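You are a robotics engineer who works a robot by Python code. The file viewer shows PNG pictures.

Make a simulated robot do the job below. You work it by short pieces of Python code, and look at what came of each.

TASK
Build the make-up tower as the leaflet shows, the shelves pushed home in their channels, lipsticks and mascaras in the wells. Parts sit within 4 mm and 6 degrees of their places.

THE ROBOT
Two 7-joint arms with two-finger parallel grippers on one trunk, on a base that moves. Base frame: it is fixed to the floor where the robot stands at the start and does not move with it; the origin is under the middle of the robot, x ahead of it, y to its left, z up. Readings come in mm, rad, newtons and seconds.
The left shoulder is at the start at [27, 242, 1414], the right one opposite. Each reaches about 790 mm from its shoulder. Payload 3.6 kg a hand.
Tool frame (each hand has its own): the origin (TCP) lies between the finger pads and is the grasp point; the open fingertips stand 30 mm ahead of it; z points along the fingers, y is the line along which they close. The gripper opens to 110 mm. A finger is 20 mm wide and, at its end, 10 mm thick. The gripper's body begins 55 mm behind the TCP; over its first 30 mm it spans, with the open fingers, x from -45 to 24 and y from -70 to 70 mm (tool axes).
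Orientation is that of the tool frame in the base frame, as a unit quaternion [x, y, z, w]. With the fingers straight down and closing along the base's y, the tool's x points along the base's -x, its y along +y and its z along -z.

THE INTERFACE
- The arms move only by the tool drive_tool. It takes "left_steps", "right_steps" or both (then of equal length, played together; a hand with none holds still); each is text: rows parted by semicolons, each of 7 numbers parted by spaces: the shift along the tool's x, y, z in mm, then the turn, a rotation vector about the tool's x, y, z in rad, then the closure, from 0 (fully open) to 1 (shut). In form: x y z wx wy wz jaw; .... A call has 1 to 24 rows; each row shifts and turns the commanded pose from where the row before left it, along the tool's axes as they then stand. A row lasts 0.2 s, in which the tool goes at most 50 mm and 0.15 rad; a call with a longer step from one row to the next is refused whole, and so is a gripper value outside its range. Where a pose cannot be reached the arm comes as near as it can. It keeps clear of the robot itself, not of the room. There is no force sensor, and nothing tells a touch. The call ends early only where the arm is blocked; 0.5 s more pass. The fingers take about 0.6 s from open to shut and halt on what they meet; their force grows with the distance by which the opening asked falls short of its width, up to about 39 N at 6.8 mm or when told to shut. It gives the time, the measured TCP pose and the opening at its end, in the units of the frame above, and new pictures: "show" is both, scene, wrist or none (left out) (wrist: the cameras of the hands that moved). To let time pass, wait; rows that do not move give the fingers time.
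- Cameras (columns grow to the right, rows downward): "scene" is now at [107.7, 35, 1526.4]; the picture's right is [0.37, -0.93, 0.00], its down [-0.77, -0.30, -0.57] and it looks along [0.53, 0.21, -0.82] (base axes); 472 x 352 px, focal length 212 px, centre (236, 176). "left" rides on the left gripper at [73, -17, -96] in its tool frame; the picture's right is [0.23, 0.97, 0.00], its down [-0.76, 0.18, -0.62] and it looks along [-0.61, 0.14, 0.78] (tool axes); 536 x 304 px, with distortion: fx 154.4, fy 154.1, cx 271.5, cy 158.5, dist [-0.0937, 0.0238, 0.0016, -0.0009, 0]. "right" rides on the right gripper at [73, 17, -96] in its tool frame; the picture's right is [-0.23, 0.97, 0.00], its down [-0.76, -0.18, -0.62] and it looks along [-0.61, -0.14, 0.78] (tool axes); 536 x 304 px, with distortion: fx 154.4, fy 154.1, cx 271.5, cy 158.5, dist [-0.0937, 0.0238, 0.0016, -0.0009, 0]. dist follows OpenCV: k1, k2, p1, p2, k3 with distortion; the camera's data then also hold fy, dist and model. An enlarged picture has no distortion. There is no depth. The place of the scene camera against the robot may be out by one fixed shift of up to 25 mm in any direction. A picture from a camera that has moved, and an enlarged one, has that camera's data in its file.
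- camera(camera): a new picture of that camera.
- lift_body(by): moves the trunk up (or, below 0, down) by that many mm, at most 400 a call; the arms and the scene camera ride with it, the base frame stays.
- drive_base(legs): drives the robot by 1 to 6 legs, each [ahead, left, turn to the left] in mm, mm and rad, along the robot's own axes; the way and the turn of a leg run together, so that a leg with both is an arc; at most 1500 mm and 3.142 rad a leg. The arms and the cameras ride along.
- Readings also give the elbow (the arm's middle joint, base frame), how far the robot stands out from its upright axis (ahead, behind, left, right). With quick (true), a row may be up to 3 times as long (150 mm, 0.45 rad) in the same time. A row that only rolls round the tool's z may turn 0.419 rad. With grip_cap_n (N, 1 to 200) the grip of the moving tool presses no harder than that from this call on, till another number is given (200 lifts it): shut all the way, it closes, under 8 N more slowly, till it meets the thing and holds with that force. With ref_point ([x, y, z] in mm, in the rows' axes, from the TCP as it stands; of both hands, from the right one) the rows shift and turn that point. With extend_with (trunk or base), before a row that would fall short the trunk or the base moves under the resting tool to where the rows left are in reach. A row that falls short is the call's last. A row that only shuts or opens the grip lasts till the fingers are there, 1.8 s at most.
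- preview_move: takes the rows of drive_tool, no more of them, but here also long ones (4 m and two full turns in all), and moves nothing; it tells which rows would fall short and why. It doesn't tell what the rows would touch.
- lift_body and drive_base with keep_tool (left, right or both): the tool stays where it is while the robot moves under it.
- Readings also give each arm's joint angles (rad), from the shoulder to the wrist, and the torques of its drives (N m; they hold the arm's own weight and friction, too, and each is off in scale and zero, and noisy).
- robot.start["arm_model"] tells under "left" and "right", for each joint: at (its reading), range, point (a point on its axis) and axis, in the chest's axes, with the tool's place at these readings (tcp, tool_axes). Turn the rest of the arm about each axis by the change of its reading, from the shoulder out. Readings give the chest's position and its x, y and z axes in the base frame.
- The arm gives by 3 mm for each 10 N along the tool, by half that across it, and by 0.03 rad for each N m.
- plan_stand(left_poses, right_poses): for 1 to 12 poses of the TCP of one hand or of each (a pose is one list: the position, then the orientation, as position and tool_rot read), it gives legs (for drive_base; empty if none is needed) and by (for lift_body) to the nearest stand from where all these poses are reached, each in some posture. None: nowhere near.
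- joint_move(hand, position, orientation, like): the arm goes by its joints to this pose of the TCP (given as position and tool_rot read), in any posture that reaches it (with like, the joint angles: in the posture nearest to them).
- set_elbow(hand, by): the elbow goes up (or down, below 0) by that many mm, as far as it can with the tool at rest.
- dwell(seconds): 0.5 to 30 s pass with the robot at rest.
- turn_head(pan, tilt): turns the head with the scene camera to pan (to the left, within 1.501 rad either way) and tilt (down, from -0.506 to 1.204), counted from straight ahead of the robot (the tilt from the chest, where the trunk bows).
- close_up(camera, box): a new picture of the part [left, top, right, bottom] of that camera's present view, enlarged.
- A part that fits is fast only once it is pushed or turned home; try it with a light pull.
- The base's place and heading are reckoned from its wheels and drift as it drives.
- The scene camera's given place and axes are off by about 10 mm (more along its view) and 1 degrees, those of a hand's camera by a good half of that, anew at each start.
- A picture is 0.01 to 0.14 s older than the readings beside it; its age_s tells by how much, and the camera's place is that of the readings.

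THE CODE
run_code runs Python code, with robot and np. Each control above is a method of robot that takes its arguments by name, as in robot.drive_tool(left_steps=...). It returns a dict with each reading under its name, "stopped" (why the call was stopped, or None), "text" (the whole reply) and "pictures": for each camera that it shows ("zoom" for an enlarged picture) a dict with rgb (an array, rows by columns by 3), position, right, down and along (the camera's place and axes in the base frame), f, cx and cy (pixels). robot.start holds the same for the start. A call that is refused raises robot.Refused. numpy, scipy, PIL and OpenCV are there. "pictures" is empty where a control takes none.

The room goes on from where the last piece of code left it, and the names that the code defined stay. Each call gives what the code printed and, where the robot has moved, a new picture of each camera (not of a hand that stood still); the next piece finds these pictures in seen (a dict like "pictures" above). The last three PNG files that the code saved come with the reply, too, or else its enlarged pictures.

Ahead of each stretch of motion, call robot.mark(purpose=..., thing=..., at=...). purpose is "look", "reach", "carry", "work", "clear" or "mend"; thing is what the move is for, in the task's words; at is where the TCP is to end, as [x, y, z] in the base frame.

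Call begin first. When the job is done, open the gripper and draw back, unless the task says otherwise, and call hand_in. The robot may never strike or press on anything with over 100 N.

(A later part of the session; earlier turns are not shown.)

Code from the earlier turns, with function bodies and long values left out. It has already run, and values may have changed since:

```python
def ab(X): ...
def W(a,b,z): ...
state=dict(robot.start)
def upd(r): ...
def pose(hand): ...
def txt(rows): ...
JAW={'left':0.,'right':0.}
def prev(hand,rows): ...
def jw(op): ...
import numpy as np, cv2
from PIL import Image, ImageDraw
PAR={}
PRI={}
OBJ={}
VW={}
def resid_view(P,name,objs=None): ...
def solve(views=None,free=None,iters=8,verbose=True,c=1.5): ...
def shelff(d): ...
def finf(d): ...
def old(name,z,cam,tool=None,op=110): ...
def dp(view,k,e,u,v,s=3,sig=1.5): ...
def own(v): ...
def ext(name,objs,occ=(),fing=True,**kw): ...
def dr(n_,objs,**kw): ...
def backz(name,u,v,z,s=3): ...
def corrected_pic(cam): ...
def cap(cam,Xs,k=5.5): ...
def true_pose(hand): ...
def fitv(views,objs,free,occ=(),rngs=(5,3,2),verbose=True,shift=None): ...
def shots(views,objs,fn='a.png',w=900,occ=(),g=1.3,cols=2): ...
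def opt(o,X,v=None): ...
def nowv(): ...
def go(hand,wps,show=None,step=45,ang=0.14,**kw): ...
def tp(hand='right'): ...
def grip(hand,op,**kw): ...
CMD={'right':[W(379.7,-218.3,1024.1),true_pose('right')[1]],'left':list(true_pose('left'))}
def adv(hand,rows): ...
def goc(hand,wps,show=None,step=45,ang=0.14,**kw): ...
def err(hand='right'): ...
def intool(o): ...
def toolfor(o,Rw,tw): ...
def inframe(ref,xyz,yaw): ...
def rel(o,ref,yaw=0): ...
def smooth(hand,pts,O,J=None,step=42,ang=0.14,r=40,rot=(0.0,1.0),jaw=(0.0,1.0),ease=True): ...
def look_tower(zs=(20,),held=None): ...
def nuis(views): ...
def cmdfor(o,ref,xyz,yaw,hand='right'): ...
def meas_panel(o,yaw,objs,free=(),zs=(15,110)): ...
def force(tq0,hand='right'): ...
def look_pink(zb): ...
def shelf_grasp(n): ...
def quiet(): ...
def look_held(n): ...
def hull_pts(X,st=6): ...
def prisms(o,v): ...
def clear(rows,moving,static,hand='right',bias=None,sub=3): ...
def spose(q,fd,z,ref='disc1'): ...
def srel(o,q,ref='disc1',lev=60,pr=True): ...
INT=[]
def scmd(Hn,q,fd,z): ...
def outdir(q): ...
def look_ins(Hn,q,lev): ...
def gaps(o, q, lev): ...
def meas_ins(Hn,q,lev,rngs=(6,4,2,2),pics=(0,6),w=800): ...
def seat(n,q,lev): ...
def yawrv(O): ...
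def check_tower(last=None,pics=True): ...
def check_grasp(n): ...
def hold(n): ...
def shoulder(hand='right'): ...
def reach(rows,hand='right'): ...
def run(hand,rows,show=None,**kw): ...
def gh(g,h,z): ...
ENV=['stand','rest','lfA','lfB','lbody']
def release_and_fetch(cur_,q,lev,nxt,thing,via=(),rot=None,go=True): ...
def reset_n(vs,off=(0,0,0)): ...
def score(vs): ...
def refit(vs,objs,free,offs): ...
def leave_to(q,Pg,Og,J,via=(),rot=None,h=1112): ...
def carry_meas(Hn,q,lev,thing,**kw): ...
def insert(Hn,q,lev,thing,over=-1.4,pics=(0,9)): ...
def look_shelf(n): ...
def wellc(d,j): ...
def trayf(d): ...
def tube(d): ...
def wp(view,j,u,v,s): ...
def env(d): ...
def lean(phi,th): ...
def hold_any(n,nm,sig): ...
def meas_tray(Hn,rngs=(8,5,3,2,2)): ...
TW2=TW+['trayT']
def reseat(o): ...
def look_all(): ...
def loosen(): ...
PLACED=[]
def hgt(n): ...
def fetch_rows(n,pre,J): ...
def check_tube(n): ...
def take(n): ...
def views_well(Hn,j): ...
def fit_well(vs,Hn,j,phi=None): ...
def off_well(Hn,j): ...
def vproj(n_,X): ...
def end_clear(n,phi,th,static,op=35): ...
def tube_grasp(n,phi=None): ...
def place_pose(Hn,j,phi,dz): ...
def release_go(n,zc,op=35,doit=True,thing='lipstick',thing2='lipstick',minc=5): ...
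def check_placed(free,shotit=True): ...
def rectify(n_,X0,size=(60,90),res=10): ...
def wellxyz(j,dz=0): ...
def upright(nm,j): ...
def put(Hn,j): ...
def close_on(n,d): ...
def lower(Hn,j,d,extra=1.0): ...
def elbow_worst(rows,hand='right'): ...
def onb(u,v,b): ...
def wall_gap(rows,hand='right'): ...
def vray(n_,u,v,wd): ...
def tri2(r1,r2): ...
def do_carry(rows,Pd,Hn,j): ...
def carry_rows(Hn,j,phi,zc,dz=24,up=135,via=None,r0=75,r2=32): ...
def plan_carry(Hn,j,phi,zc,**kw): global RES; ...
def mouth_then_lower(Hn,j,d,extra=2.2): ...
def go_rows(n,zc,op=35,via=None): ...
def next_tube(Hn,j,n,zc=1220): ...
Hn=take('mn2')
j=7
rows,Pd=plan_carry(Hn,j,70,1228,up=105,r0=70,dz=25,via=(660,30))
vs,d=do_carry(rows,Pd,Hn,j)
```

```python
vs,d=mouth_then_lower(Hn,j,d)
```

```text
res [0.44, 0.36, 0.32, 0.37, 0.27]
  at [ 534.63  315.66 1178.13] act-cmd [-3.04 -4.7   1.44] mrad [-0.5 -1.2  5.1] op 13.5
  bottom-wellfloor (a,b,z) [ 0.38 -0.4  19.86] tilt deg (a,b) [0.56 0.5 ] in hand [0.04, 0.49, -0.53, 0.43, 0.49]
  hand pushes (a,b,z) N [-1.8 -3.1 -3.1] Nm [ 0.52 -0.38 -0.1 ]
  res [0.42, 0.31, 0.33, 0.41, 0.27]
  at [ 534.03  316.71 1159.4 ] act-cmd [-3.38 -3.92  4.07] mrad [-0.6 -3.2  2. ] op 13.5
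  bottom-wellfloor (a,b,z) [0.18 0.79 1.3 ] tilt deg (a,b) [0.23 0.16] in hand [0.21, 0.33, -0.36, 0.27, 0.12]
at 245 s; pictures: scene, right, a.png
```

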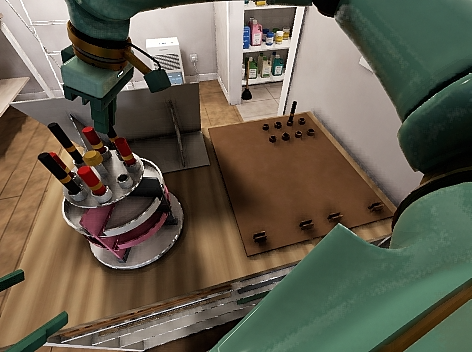

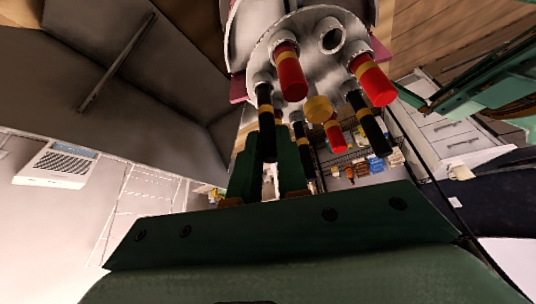

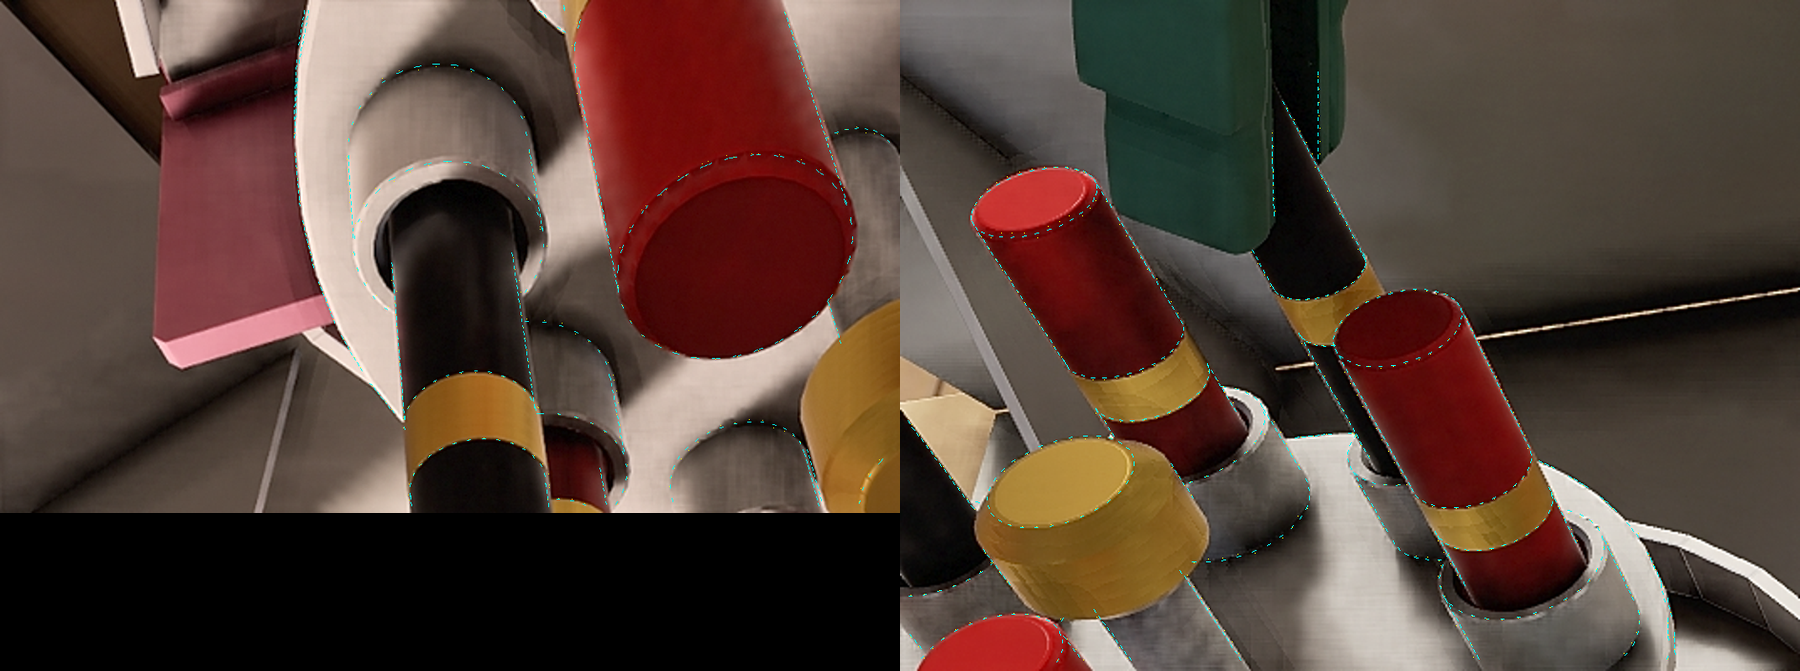

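```python
vs,d=next_tube(Hn,7,'mf2')
```

```text
elbow b worst [-40, -41, -71, -105, -135, -163, -188, -209, -226, -239, -248, -254, -256, -255, -252, -247, -237, -227, -220, -215]
  wrist dist [433, 440, 433, 417, 405, 396, 392, 391, 394, 400, 411, 424, 441, 461, 485, 512, 539, 554, 560, 564]
  clear rfA [12, 13, 23, 48, 80, 71, 66, 64, 59, 63, 103, 145, 132, 114, 96, 78, 50, 14, 11, 10]
  clear rfB [8, 8, 22, 29, 43, 74, 74, 69, 60, 55, 67, 102, 142, 124, 96, 78, 50, 14, 11, 10]
  clear rbody [47, 70, 94, 95, 96, 102, 121, 134, 122, 115, 105, 100, 124, 160, 144, 114, 98, 86, 55, 49]
20 every row is in reach
R766 shift (-3, -1); R767 shift (-4, 0); R768 shift (-3, -1); 
  at [ 792.99 -214.19  958.64] act-cmd [-1.31 -2.72 -0.02] mrad [3.4 0.9 3.6] op 33.7
  res [0.31, 0.33, 0.38, 0.17] tube off in tool axes [ 0.11 -0.37 -0.09] elbow [ 432. -209. 1235.]
  res [0.25, 0.36, 0.35]
   mn2P [-0.44, 0.52, 0.15, -0.14, -0.2]
at 250 s; pictures: scene, right, b.png, a.png
```

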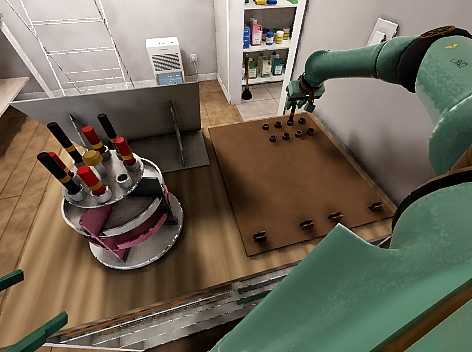

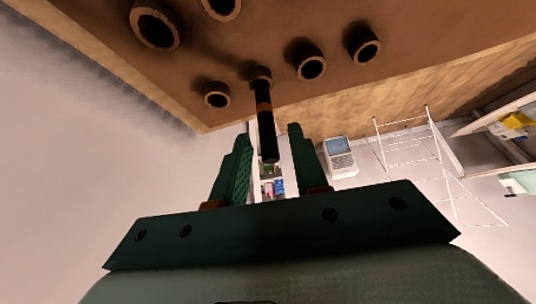

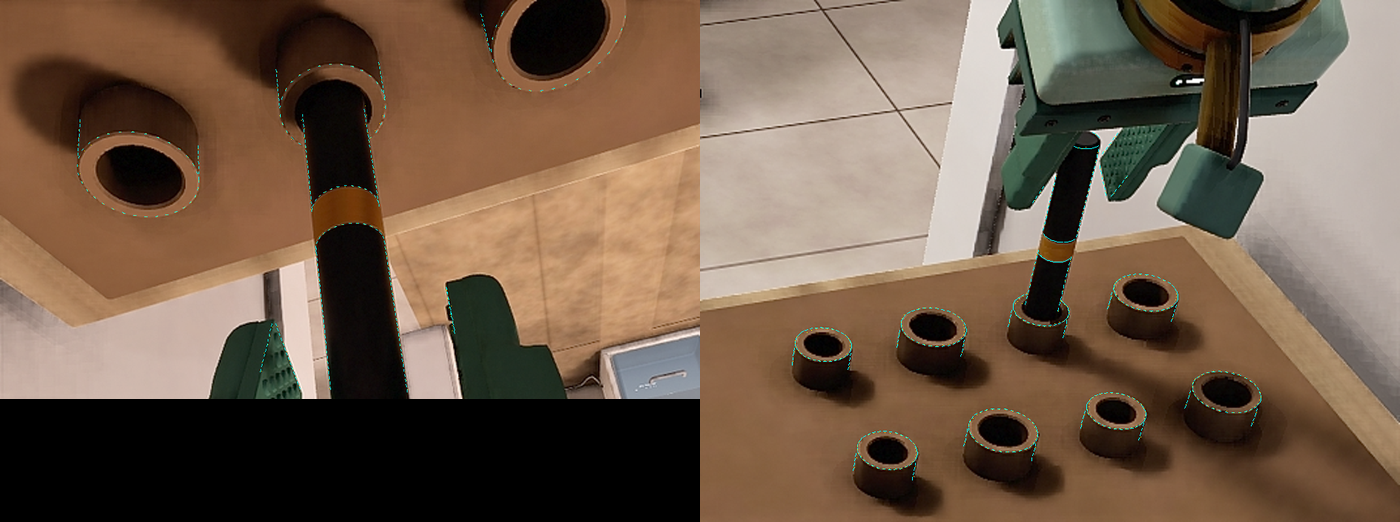

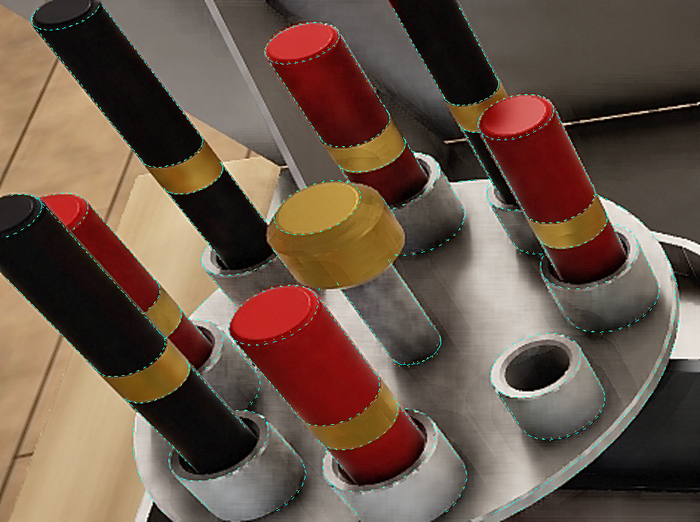

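```python
vs,d=close_on('mf2',d)
Hn=take('mf2');j=5
BT=W(-2.3,-3.5,0.3)
rows,Pd=plan_carry(Hn,j,64,1250,up=105,r0=70,dz=25,via=(610,40))
assert min(v[1:-1].min() for v in RES.values())>=14 and 12.5<state['right_opening']<14.6
vs,d=do_carry(rows,Pd,Hn,j)
```

```text
R773 shift (-3, 0); R774 shift (-3, 2); R775 shift (-4, 0); 
  at [ 792.88 -214.29  958.21] act-cmd [-1.42 -2.82 -0.44] mrad [2.8 1.  3. ] op 13.4
  res [0.29, 0.32, 0.28, 0.18] tube off in tool axes [-0.41  0.1  -0.28] elbow [ 432. -209. 1235.]
   [('rx', -0.06), ('ry', -0.14)]
  wrist dist [560, 553, 539, 517, 491, 467, 445, 426, 409, 395, 382, 372, 364, 359, 358, 356, 357, 362, 363, 353, 348]
  elbow b worst [-219, -227, -238, -249, -260, -266, -270, -271, -269, -265, -257, -247, -232, -214, -192, -164, -132, -96, -65, -60, -59]
  clear mf2H [8, 32, 67, 104, 133, 154, 174, 186, 156, 125, 91, 69, 77, 93, 91, 72, 39, 23, 17, 18, 8]
  clear rfA [76, 99, 113, 129, 153, 176, 192, 162, 126, 101, 100, 103, 123, 118, 111, 90, 69, 62, 51, 37, 22]
  clear rfB [76, 101, 130, 146, 168, 189, 177, 140, 108, 99, 97, 112, 125, 114, 102, 88, 69, 65, 54, 40, 25]
  clear rbody [86, 86, 90, 102, 126, 148, 153, 132, 136, 145, 157, 167, 169, 159, 144, 138, 134, 127, 111, 85, 73]
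21 every row is in reach
  res [0.35, 0.29, 0.26, 0.34, 0.27]
  at [ 454.42  306.31 1182.49] act-cmd [-3.76 -3.06  1.17] mrad [3.6 1.3 3.1] op 13.4
  bottom-wellfloor (a,b,z) [-1.47  1.42 25.76] tilt deg (a,b) [-0.05 -0.61] in hand [0.58, 0.13, -0.14, -0.08, -0.51]
at 256 s; pictures: scene, right, a.png
```

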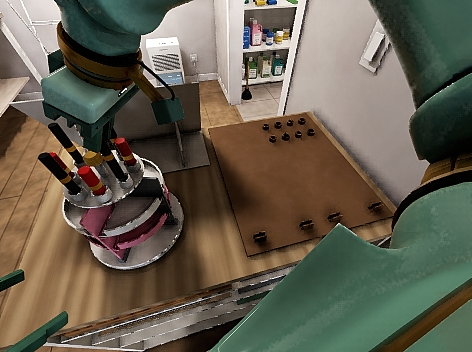

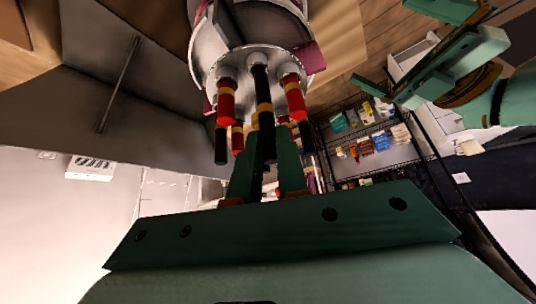

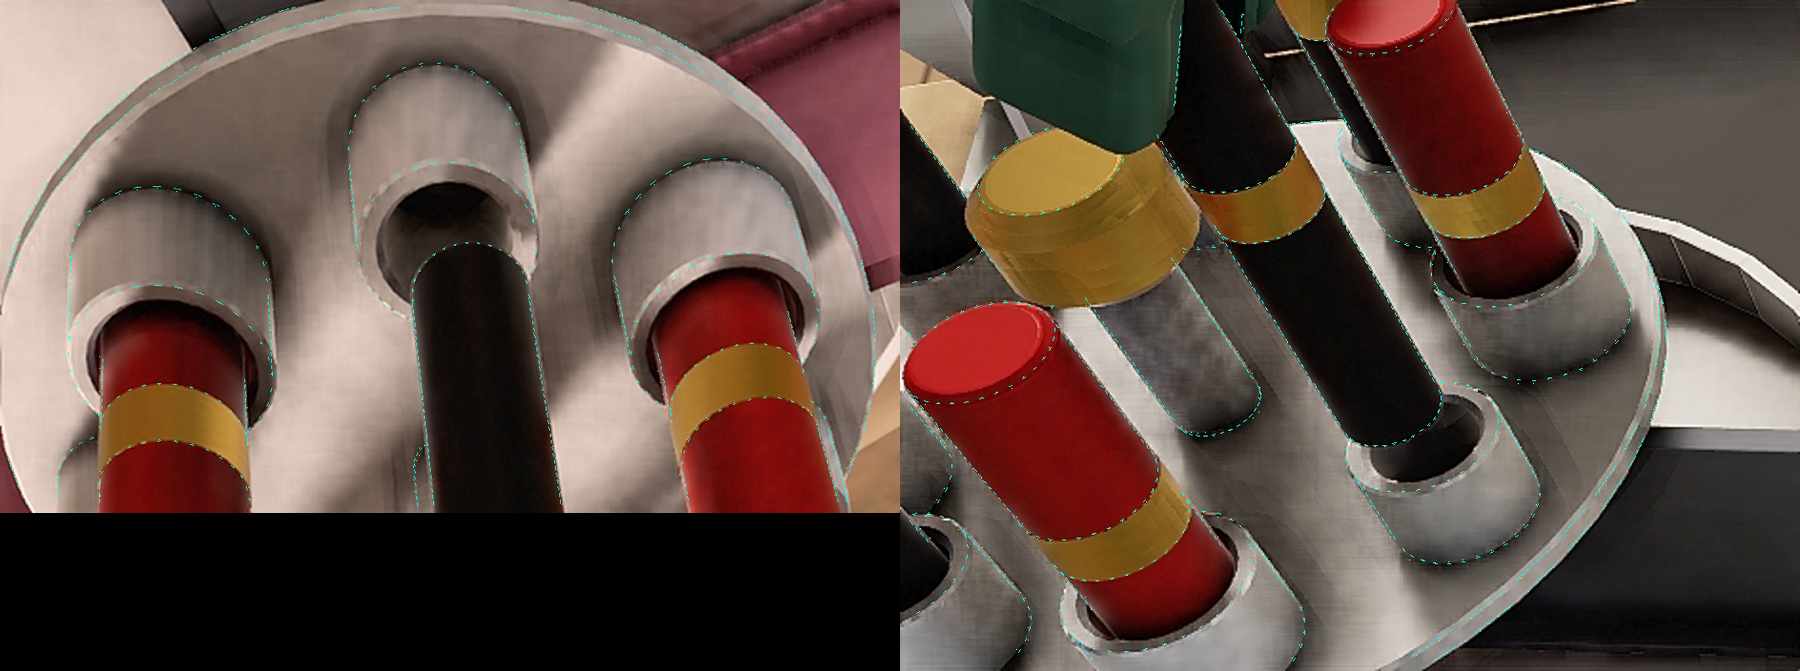

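```python
vs,d=mouth_then_lower(Hn,j,d)
```

```text
res [0.34, 0.3, 0.29, 0.38, 0.26]
  at [ 456.66  304.49 1176.73] act-cmd [-2.99 -3.47  2.17] mrad [3.7 1.8 3.6] op 13.4
  bottom-wellfloor (a,b,z) [ 0.74 -0.42 19.62] tilt deg (a,b) [ 0.24 -0.24] in hand [0.56, 0.09, -0.52, 0.03, -0.07]
  hand pushes (a,b,z) N [-1.2 -1.5 -6.6] Nm [ 0.56 -0.14  0.03]
  res [0.37, 0.28, 0.3, 0.37, 0.26]
  at [ 455.28  304.76 1157.  ] act-cmd [-3.85 -3.48  3.55] mrad [ 3.4 -1.2  1.6] op 13.4
  bottom-wellfloor (a,b,z) [-0.01 -0.05  0.25] tilt deg (a,b) [-0.47 -0.69] in hand [0.8, -0.15, -0.16, -0.3, -0.69]
at 257 s; pictures: scene, right, a.png
```

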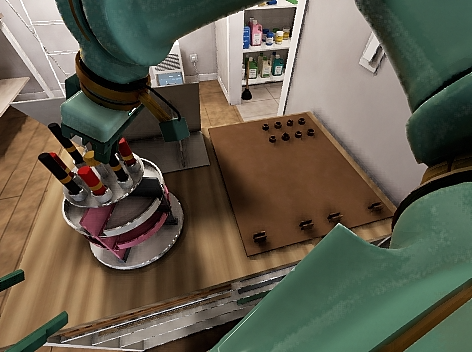

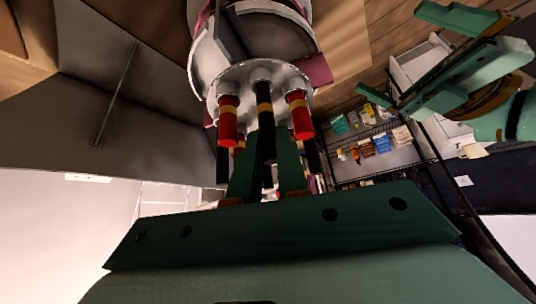

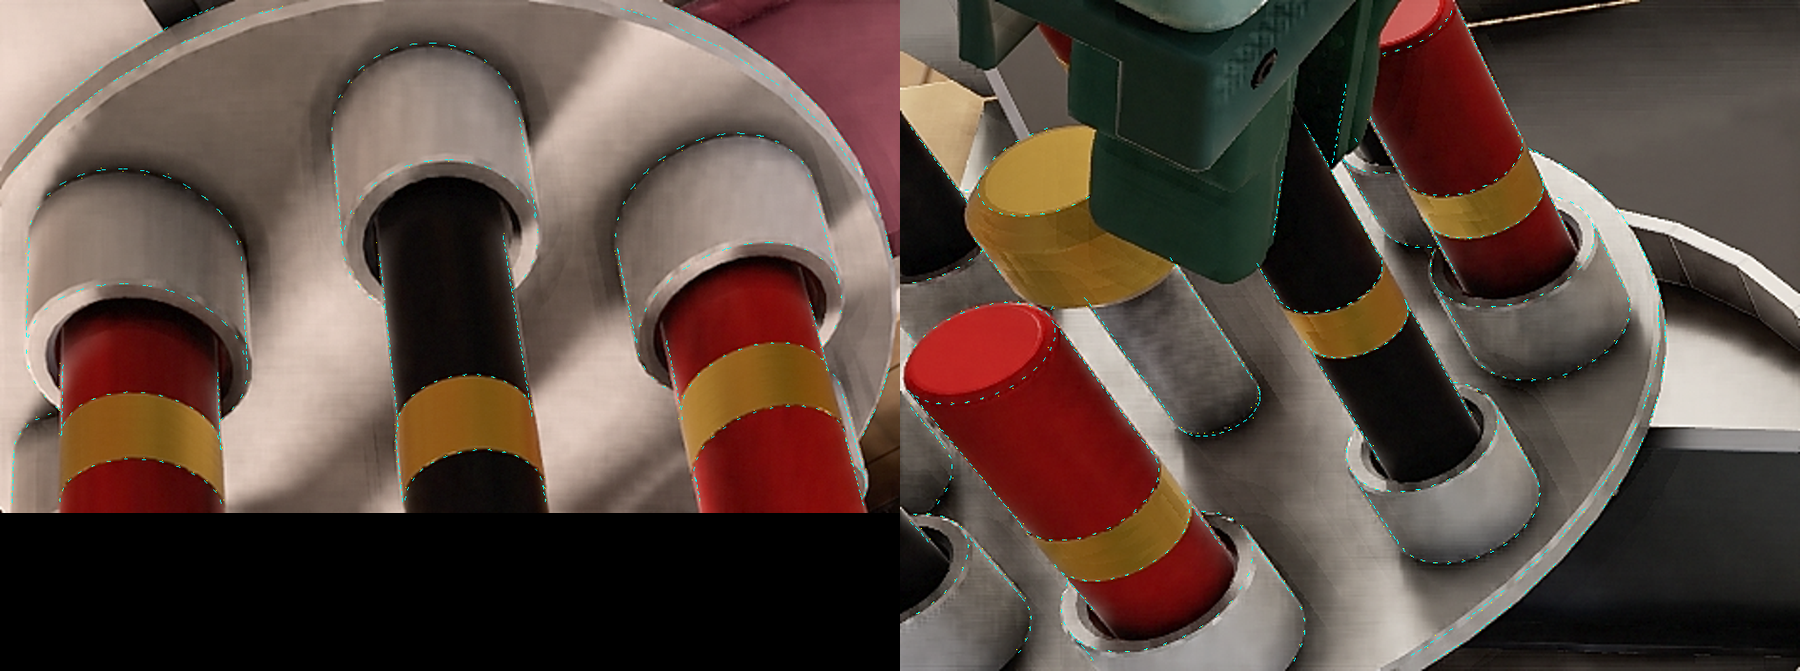

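```python
put(Hn,5)
JAW0=JAW['right'];op0=state['right_opening'];JAW['right']=jw(34);state['right_opening']=34
p,o=CMD['right'];Pend=W(570,80,1150)
rowsR=smooth('right',[np.r_[p[:2],1220],W(500,170,1215),Pend],lean(78,34),0.0,r=[24,70],rot=(0.25,1.0),jaw=(0.3,0.9))
reach(rowsR);elbow_worst(rowsR);res=clear(rowsR,['rfA','rfB','rbody'],TW2+INT+PLACED+ENV,bias=BT);print(len(rowsR),prev('right',rowsR))
state['right_opening']=110;res=clear(rowsR,['rfA','rfB'],TW2+INT+PLACED+ENV,bias=BT)
print('jaw',[round(110*(1-r_[6])) for r_ in rowsR])
JAW['right']=JAW0;state['right_opening']=op0
pl,ol=pose('left');print(ab(pl),ab(ol.apply([0,0,1])),ab(CMD['left'][0]),JAW['left'])
n=len(rowsR);wgt=np.sin(np.pi*(np.arange(n)+.5)/n);wgt/=wgt.sum()
dl=ol.inv().apply(W(-35,50,10));rowsL=[np.r_[dl*w_,0,0,0,0] for w_ in wgt]
CMD['left']=[pl,ol];res=clear(rowsL,['lfA','lfB','lbody'],TW2+INT+PLACED+['stand'],hand='left');print(prev('left',rowsL));quiet()
```

```text
wrist dist [346, 354, 347, 333, 324, 323, 330, 344, 357, 366]
  elbow b worst [-60, -62, -93, -136, -175, -208, -233, -249, -257, -261]
  clear rfA [5, 12, 21, 43, 63, 86, 98, 98, 87, 79]
  clear rfB [8, 9, 20, 32, 48, 68, 76, 95, 105, 113]
  clear rbody [50, 62, 87, 98, 104, 112, 135, 134, 118, 110]
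10 every row is in reach
  clear rfA [7, 15, 30, 54, 75, 86, 96, 75, 59, 51]
  clear rfB [14, 25, 34, 36, 41, 68, 76, 94, 106, 114]
jaw [34, 34, 34, 44, 60, 75, 90, 105, 110, 110]
[ 305.725  475.267 1002.   ] [ 0.593 -0.595 -0.542] [ 305.602  477.245 1000.72 ] 0.0
  clear lfA [72, 73, 76, 82, 88, 96, 101, 102, 105, 104]
  clear lfB [65, 67, 72, 79, 87, 92, 97, 98, 101, 100]
  clear lbody [108, 111, 115, 120, 126, 133, 140, 145, 148, 150]
every row is in reach
at 257 s; pictures: scene, q.png
```

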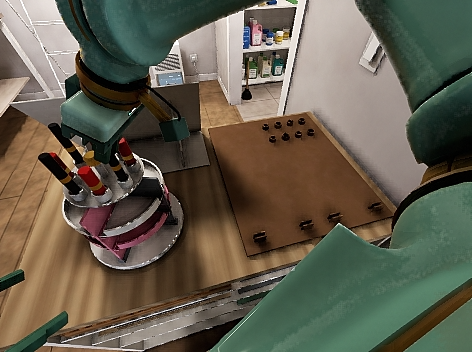

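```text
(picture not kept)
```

```python
Pend=W(548,70,1158)
JAW0=JAW['right'];JAW['right']=jw(31);state['right_opening']=31
rowsR=smooth('right',[np.r_[p[:2],1220],W(495,170,1215),Pend],lean(78,34),0.0,r=[24,70],rot=(0.25,1.0),jaw=(0.3,0.9))
dd=reach(rowsR);e=elbow_worst(rowsR);res=clear(rowsR,['rfA','rfB','rbody'],TW2+INT+PLACED+ENV,bias=BT);t=prev('right',rowsR)
JAW['right']=JAW0;state['right_opening']=op0
assert 'every row' in t and e>-280 and min(v.min() for v in res.values())>=5
n=len(rowsR);wgt=np.sin(np.pi*(np.arange(n)+.5)/n);wgt/=wgt.sum();rowsL=[np.r_[dl*w_,0,0,0,0] for w_ in wgt]
robot.mark(purpose='clear',thing='make-up tower',at=[float(x) for x in Pend])
grip('right',31)
r=upd(robot.drive_tool(right_steps=txt(rowsR),left_steps=txt(rowsL)));adv('right',rowsR);adv('left',rowsL);JAW['right']=0.0
print(r['stopped'],ab(pose('right')[0]),ab(pose('left')[0]),state['right_opening'],state['left_opening'])
vA=cap('scene',[(opt('disc1',[0,0,220]),4),(opt('disc1',[20,-60,100]),4.5),(opt('disc1',[-50,0,100]),4.5),(opt('disc1',[-50,-30,20]),4.5)])
vB=cap('left',[(opt('disc1',[0,0,210]),4),(opt('disc1',[0,0,120]),4),(opt('disc1',[0,0,40]),4)])
vC=cap('right',[(opt('disc1',[0,0,220]),4),(opt('disc1',[0,0,130]),4),(opt('disc1',[0,0,50]),4)])
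shots(vA,None,w=900,fn='a.png');shots(vB+vC,None,w=900,fn='b.png')
```

```text
wrist dist [346, 354, 347, 331, 321, 317, 320, 329, 339, 346]
  elbow b worst [-60, -62, -92, -135, -175, -210, -237, -257, -268, -274]
  clear rfA [6, 11, 20, 42, 59, 79, 98, 109, 101, 96]
  clear rfB [7, 8, 19, 32, 47, 70, 79, 100, 116, 128]
  clear rbody [50, 61, 87, 98, 104, 113, 138, 144, 135, 126]
None [ 546.041   65.817 1159.   ] [ 270.821  525.823 1011.3  ] 109.4 109.9
at 260 s; pictures: scene, right, left, a.png, b.png
```

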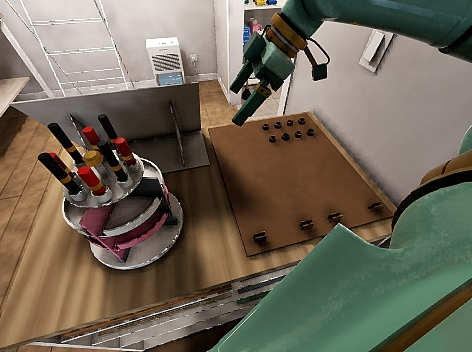

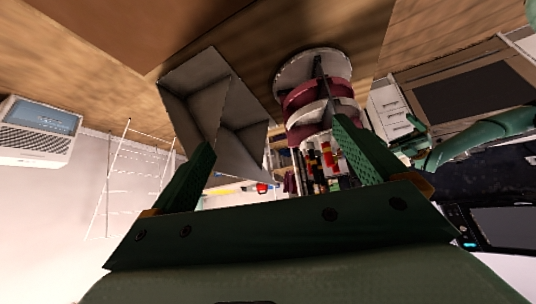

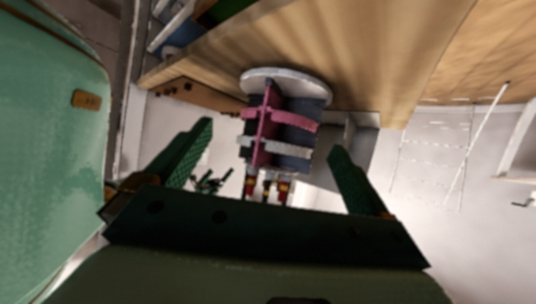

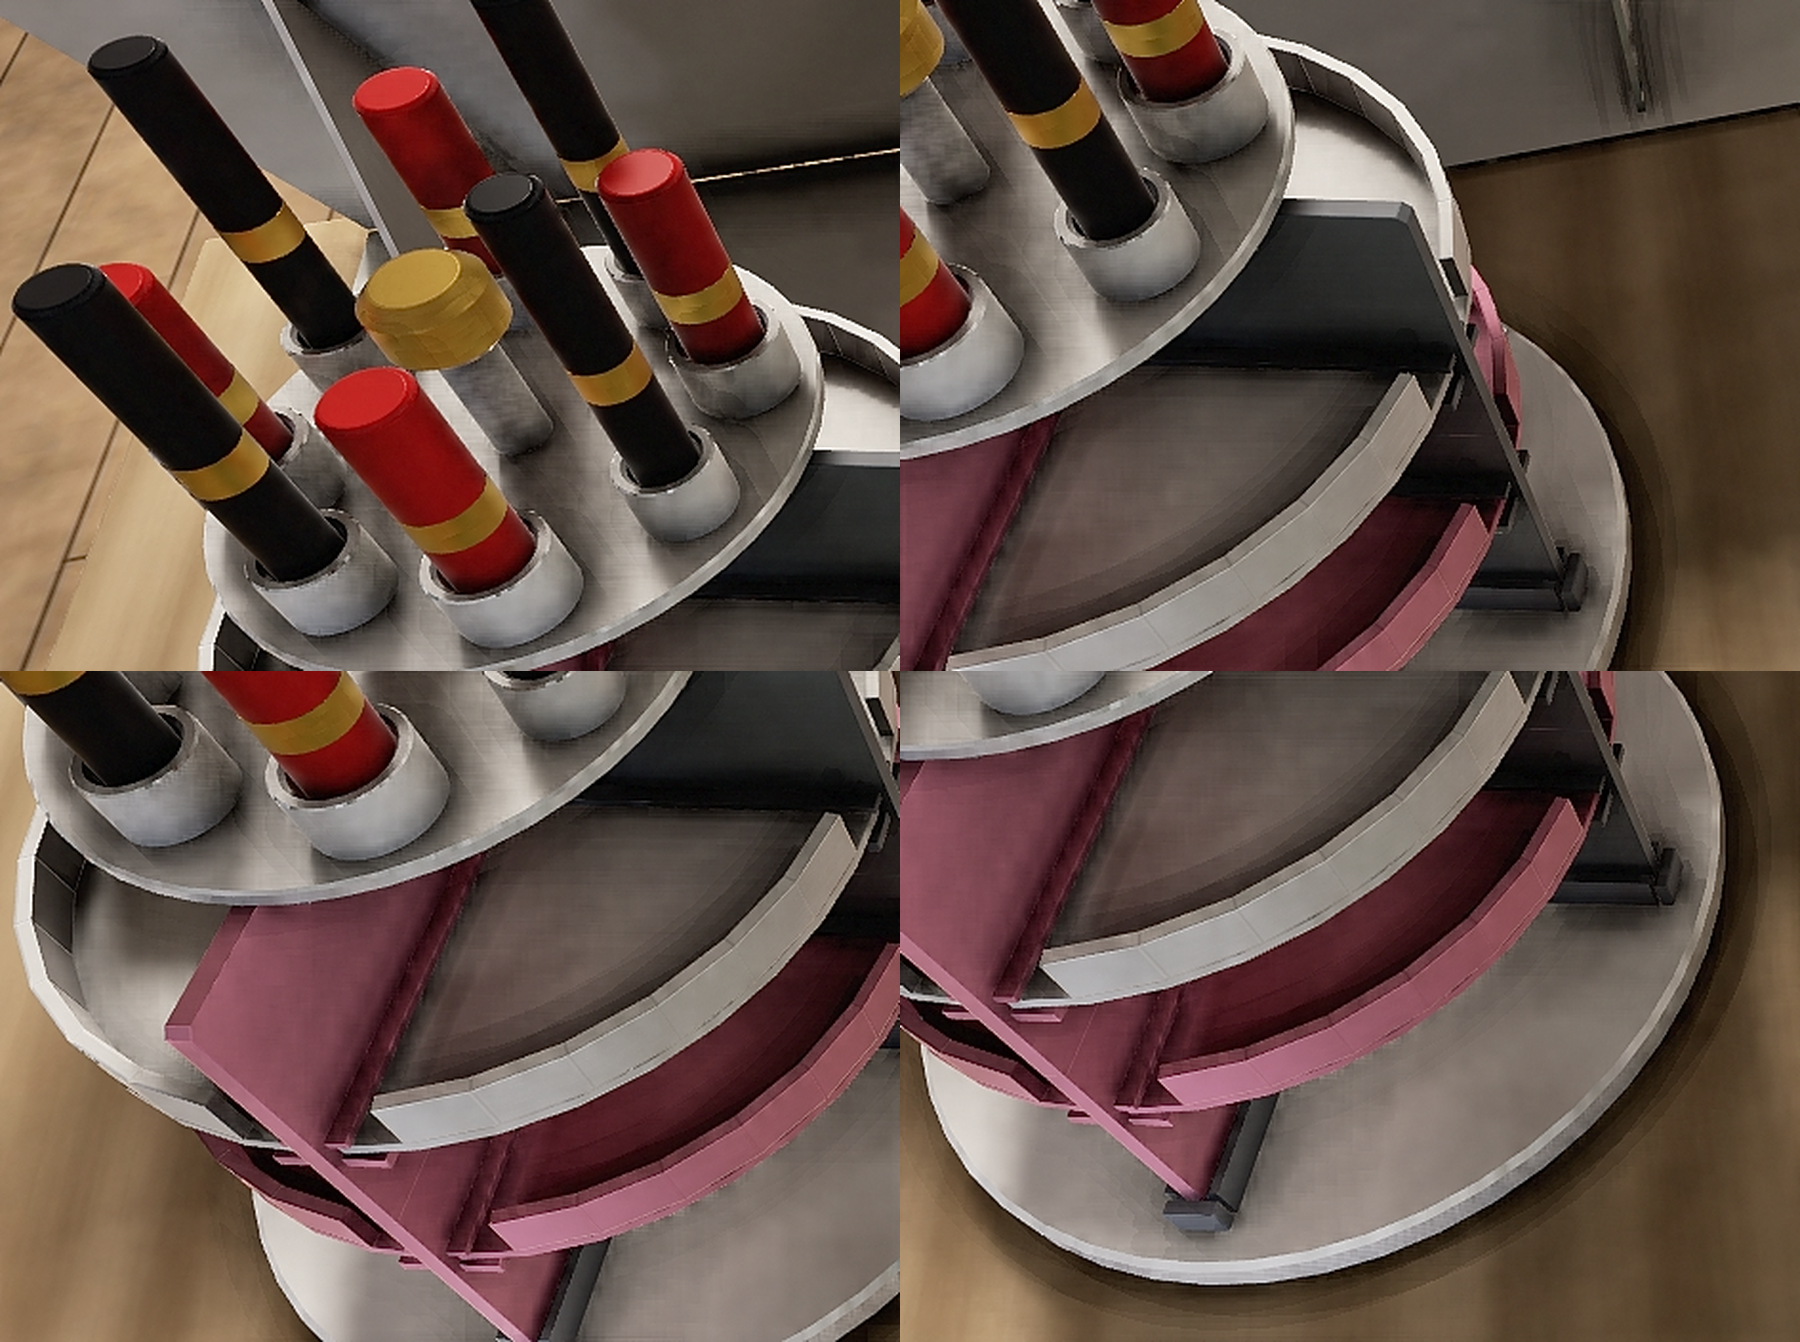

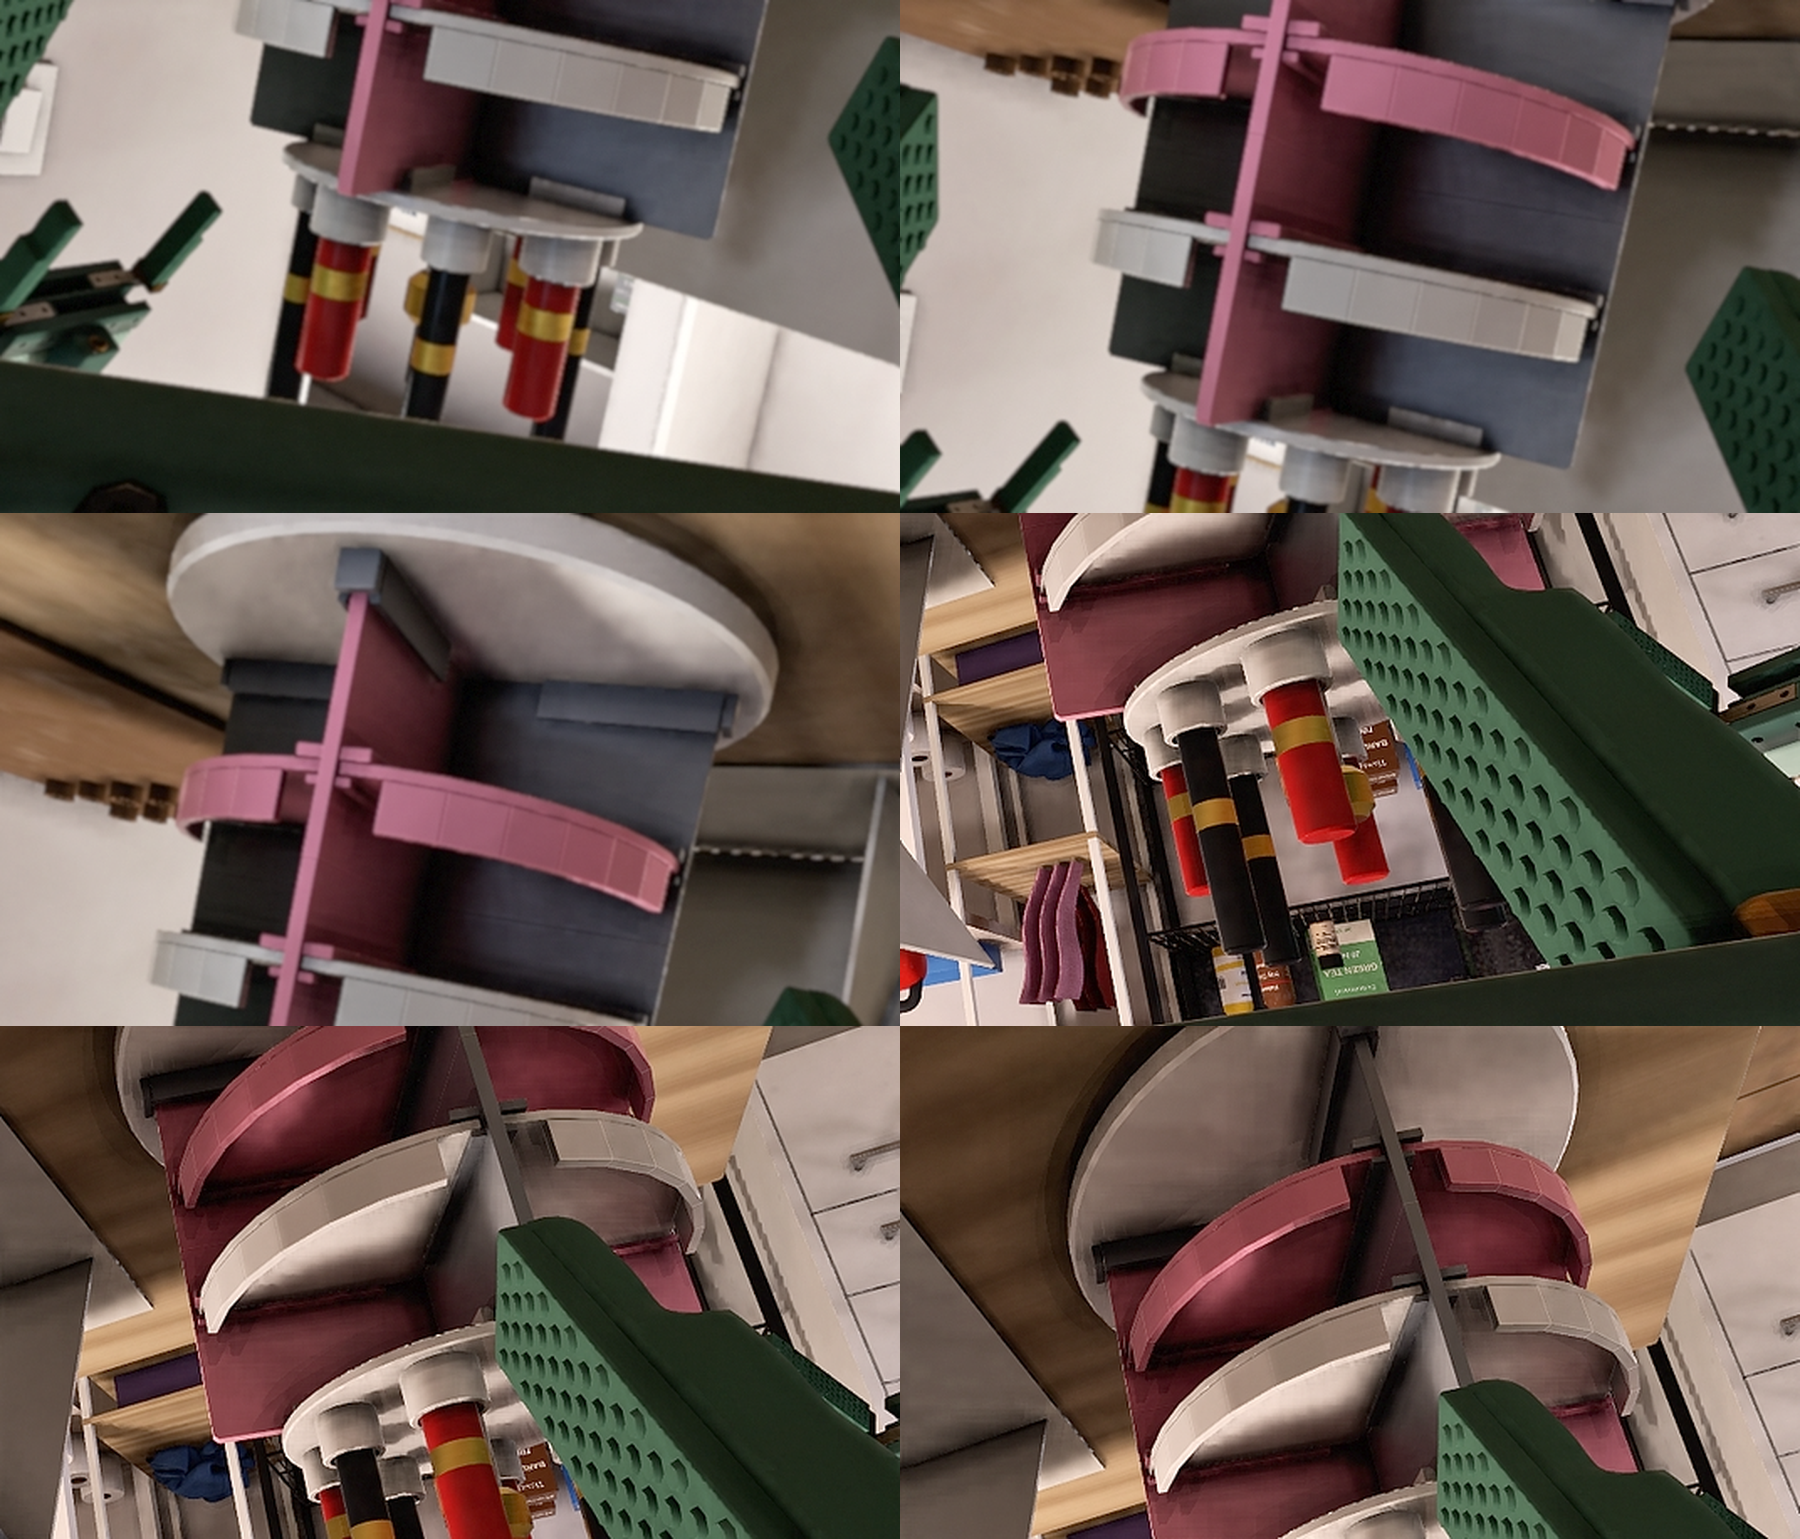

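```python
allv=vA+vB+vC;objs=TW2+INT+PLACED
for i,rng in enumerate((8,5,4,3,2,2)):
    for n_ in allv: ext(n_,objs,rng=rng,sig=1.3 if VW[n_]['cam']!='left' else 2,fing=False)
    fr=['n_']+([o+'.' for o in INT+PLACED+['trayT','blackT','pinkT']] if i>=3 else [])
    solve(allv,free=fr,iters=3,verbose=False,c=max(.8,rng/3))
print('res',[round(float(np.median(abs(resid_view(PAR,n_)))),2) for n_ in allv])
for o in INT: gaps(o,OBJ[o]['q'],OBJ[o]['lev'])
for o in['blackT','pinkT','trayT']: print(o,[round(float(PAR[o+'.'+k]),2) for k in('x','y','z','yaw','rx','ry')])
for o in PLACED: print(o,[round(float(PAR[o+'.'+k]-PRI[o+'.'+k][0]),2) for k in('x','y','z','rx','ry')])
shots([vA[0],vA[2],vB[0],vB[1],vC[0],vC[2]],objs,w=900)
```

```text
res [0.25, 0.2, 0.17, 0.12, 0.31, 0.31, 0.26, 0.33, 0.23, 0.16]
  n0T gaps [1.01 1.16 0.42 0.26] heights [0.21 0.64 0.31 0.27]
  n2T gaps [0.28 0.35 0.59 0.52] heights [0.16 0.02 0.01 0.12]
  f1T gaps [0.37 0.27 0.7  0.8 ] heights [ 0.23  0.31 -0.04 -0.19]
  f3T gaps [0.44 0.3  0.58 0.72] heights [0.1  0.25 0.26 0.22]
  n3T gaps [0.74 0.41 0.79 1.12] heights [ 0.21 -0.04  0.12  0.33]
  f2T gaps [0.6  0.62 1.05 1.02] heights [-0.05  0.01  0.16  0.22]
  n1T gaps [1.14 1.21 0.08 0.01] heights [0.01 0.01 0.26 0.39]
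  f0T gaps [0.32 0.22 0.46 0.56] heights [ 0.22  0.28 -0.05 -0.2 ]
blackT [-0.24, -0.12, 0.0, 90.08, 0.07, -0.12]
pinkT [-0.42, 0.1, -0.21, 180.07, 0.01, -0.06]
trayT [0.37, 0.37, 180.61, 0.31, 0.05, 0.02]
ln1P [-0.13, 0.08, -0.09, -0.05, 0.03]
lf1P [0.02, 0.0, -0.26, 0.19, -0.02]
ln3P [0.22, -0.31, -0.2, -0.04, 0.2]
lf3P [-0.1, 0.36, 0.01, 0.01, 0.2]
mn0P [0.43, -0.33, -0.01, -0.0, 0.1]
mf0P [-0.24, -0.02, -0.02, 0.11, -0.12]
mn2P [-0.39, 0.33, -0.14, -0.4, -0.08]
mf2P [-0.14, -0.21, -0.56, 0.04, 0.12]
at 260 s; pictures: none, as the robot has not moved
```

```python
shots([vA[0],vA[2],vB[1],vC[2]],objs,w=800,fn='fin.png')
r=robot.camera(camera='scene');Image.fromarray(r['pictures']['scene']['rgb']).resize((1180,880),Image.LANCZOS).save('room.png')
print(state['left_opening'],state['right_opening'])
```

```text
109.9 109.4
at 260 s; pictures: fin.png, room.png
```

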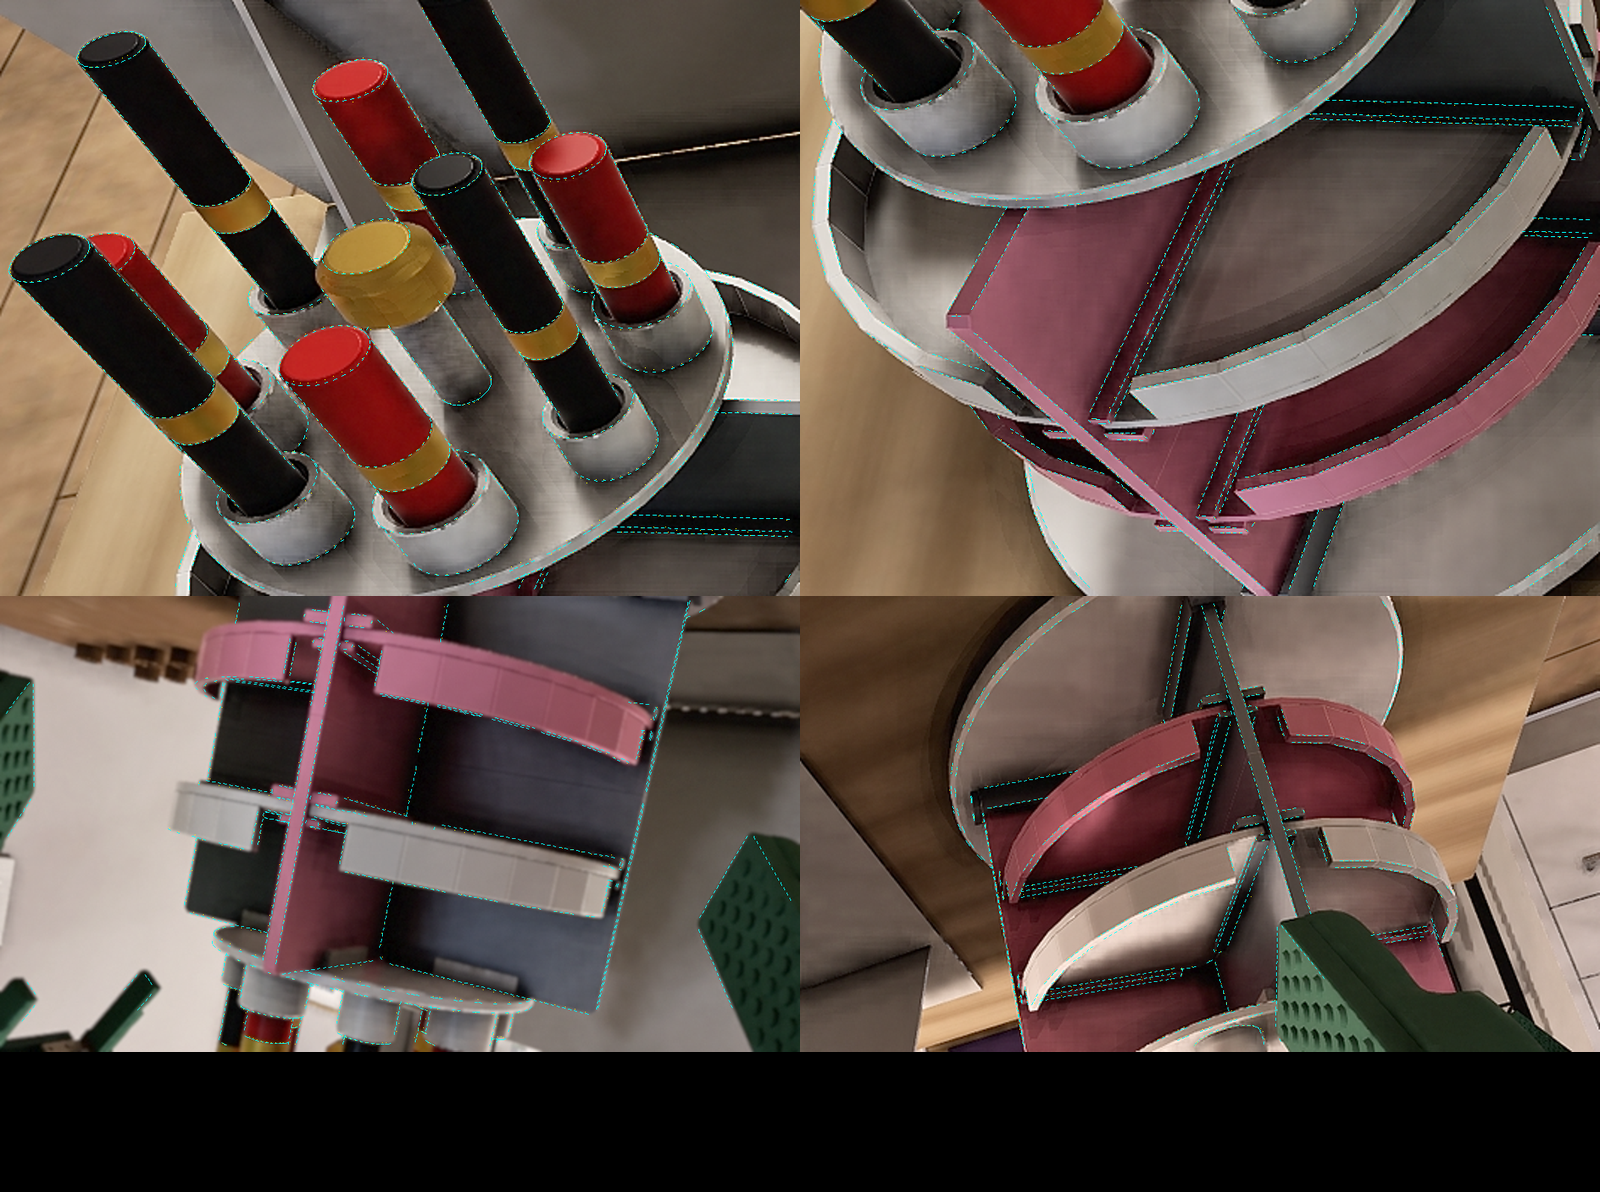

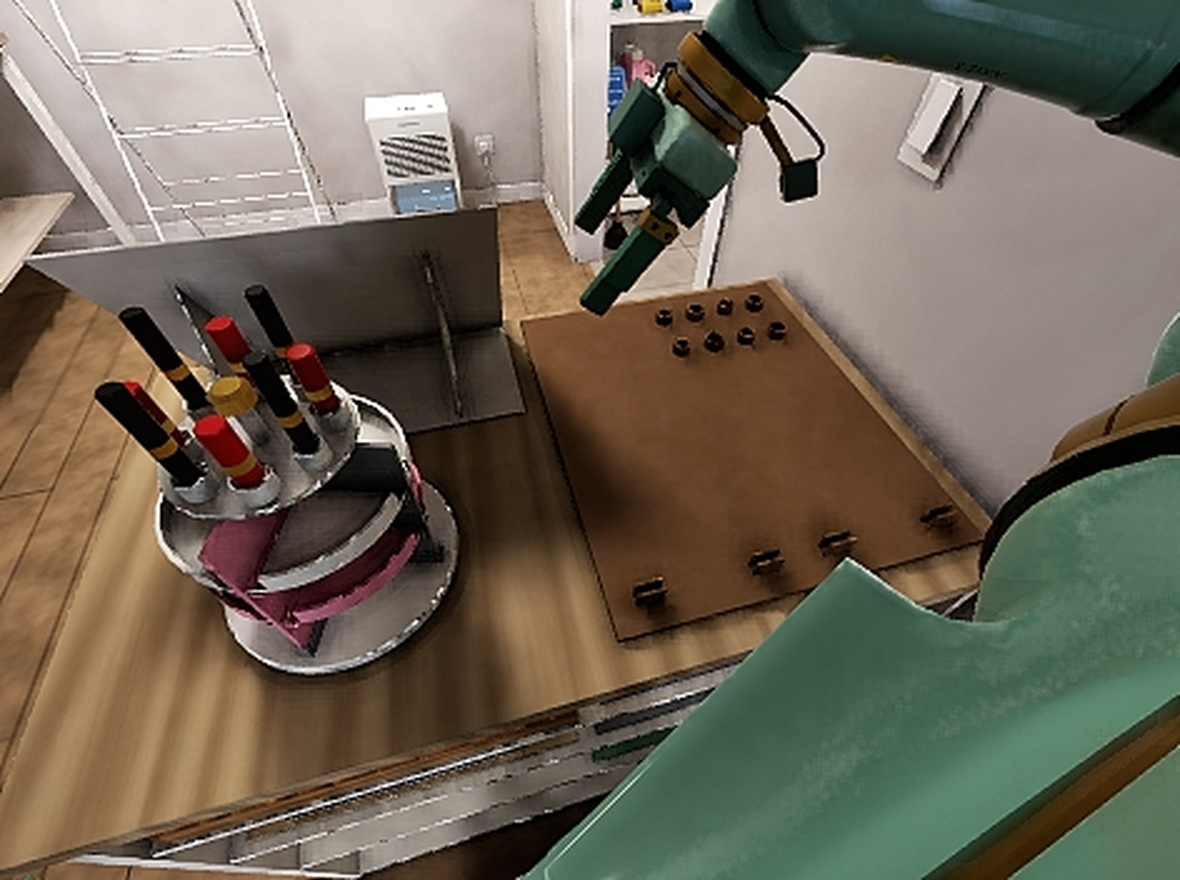

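Request:
hand_in()

```text
Handed in.
```

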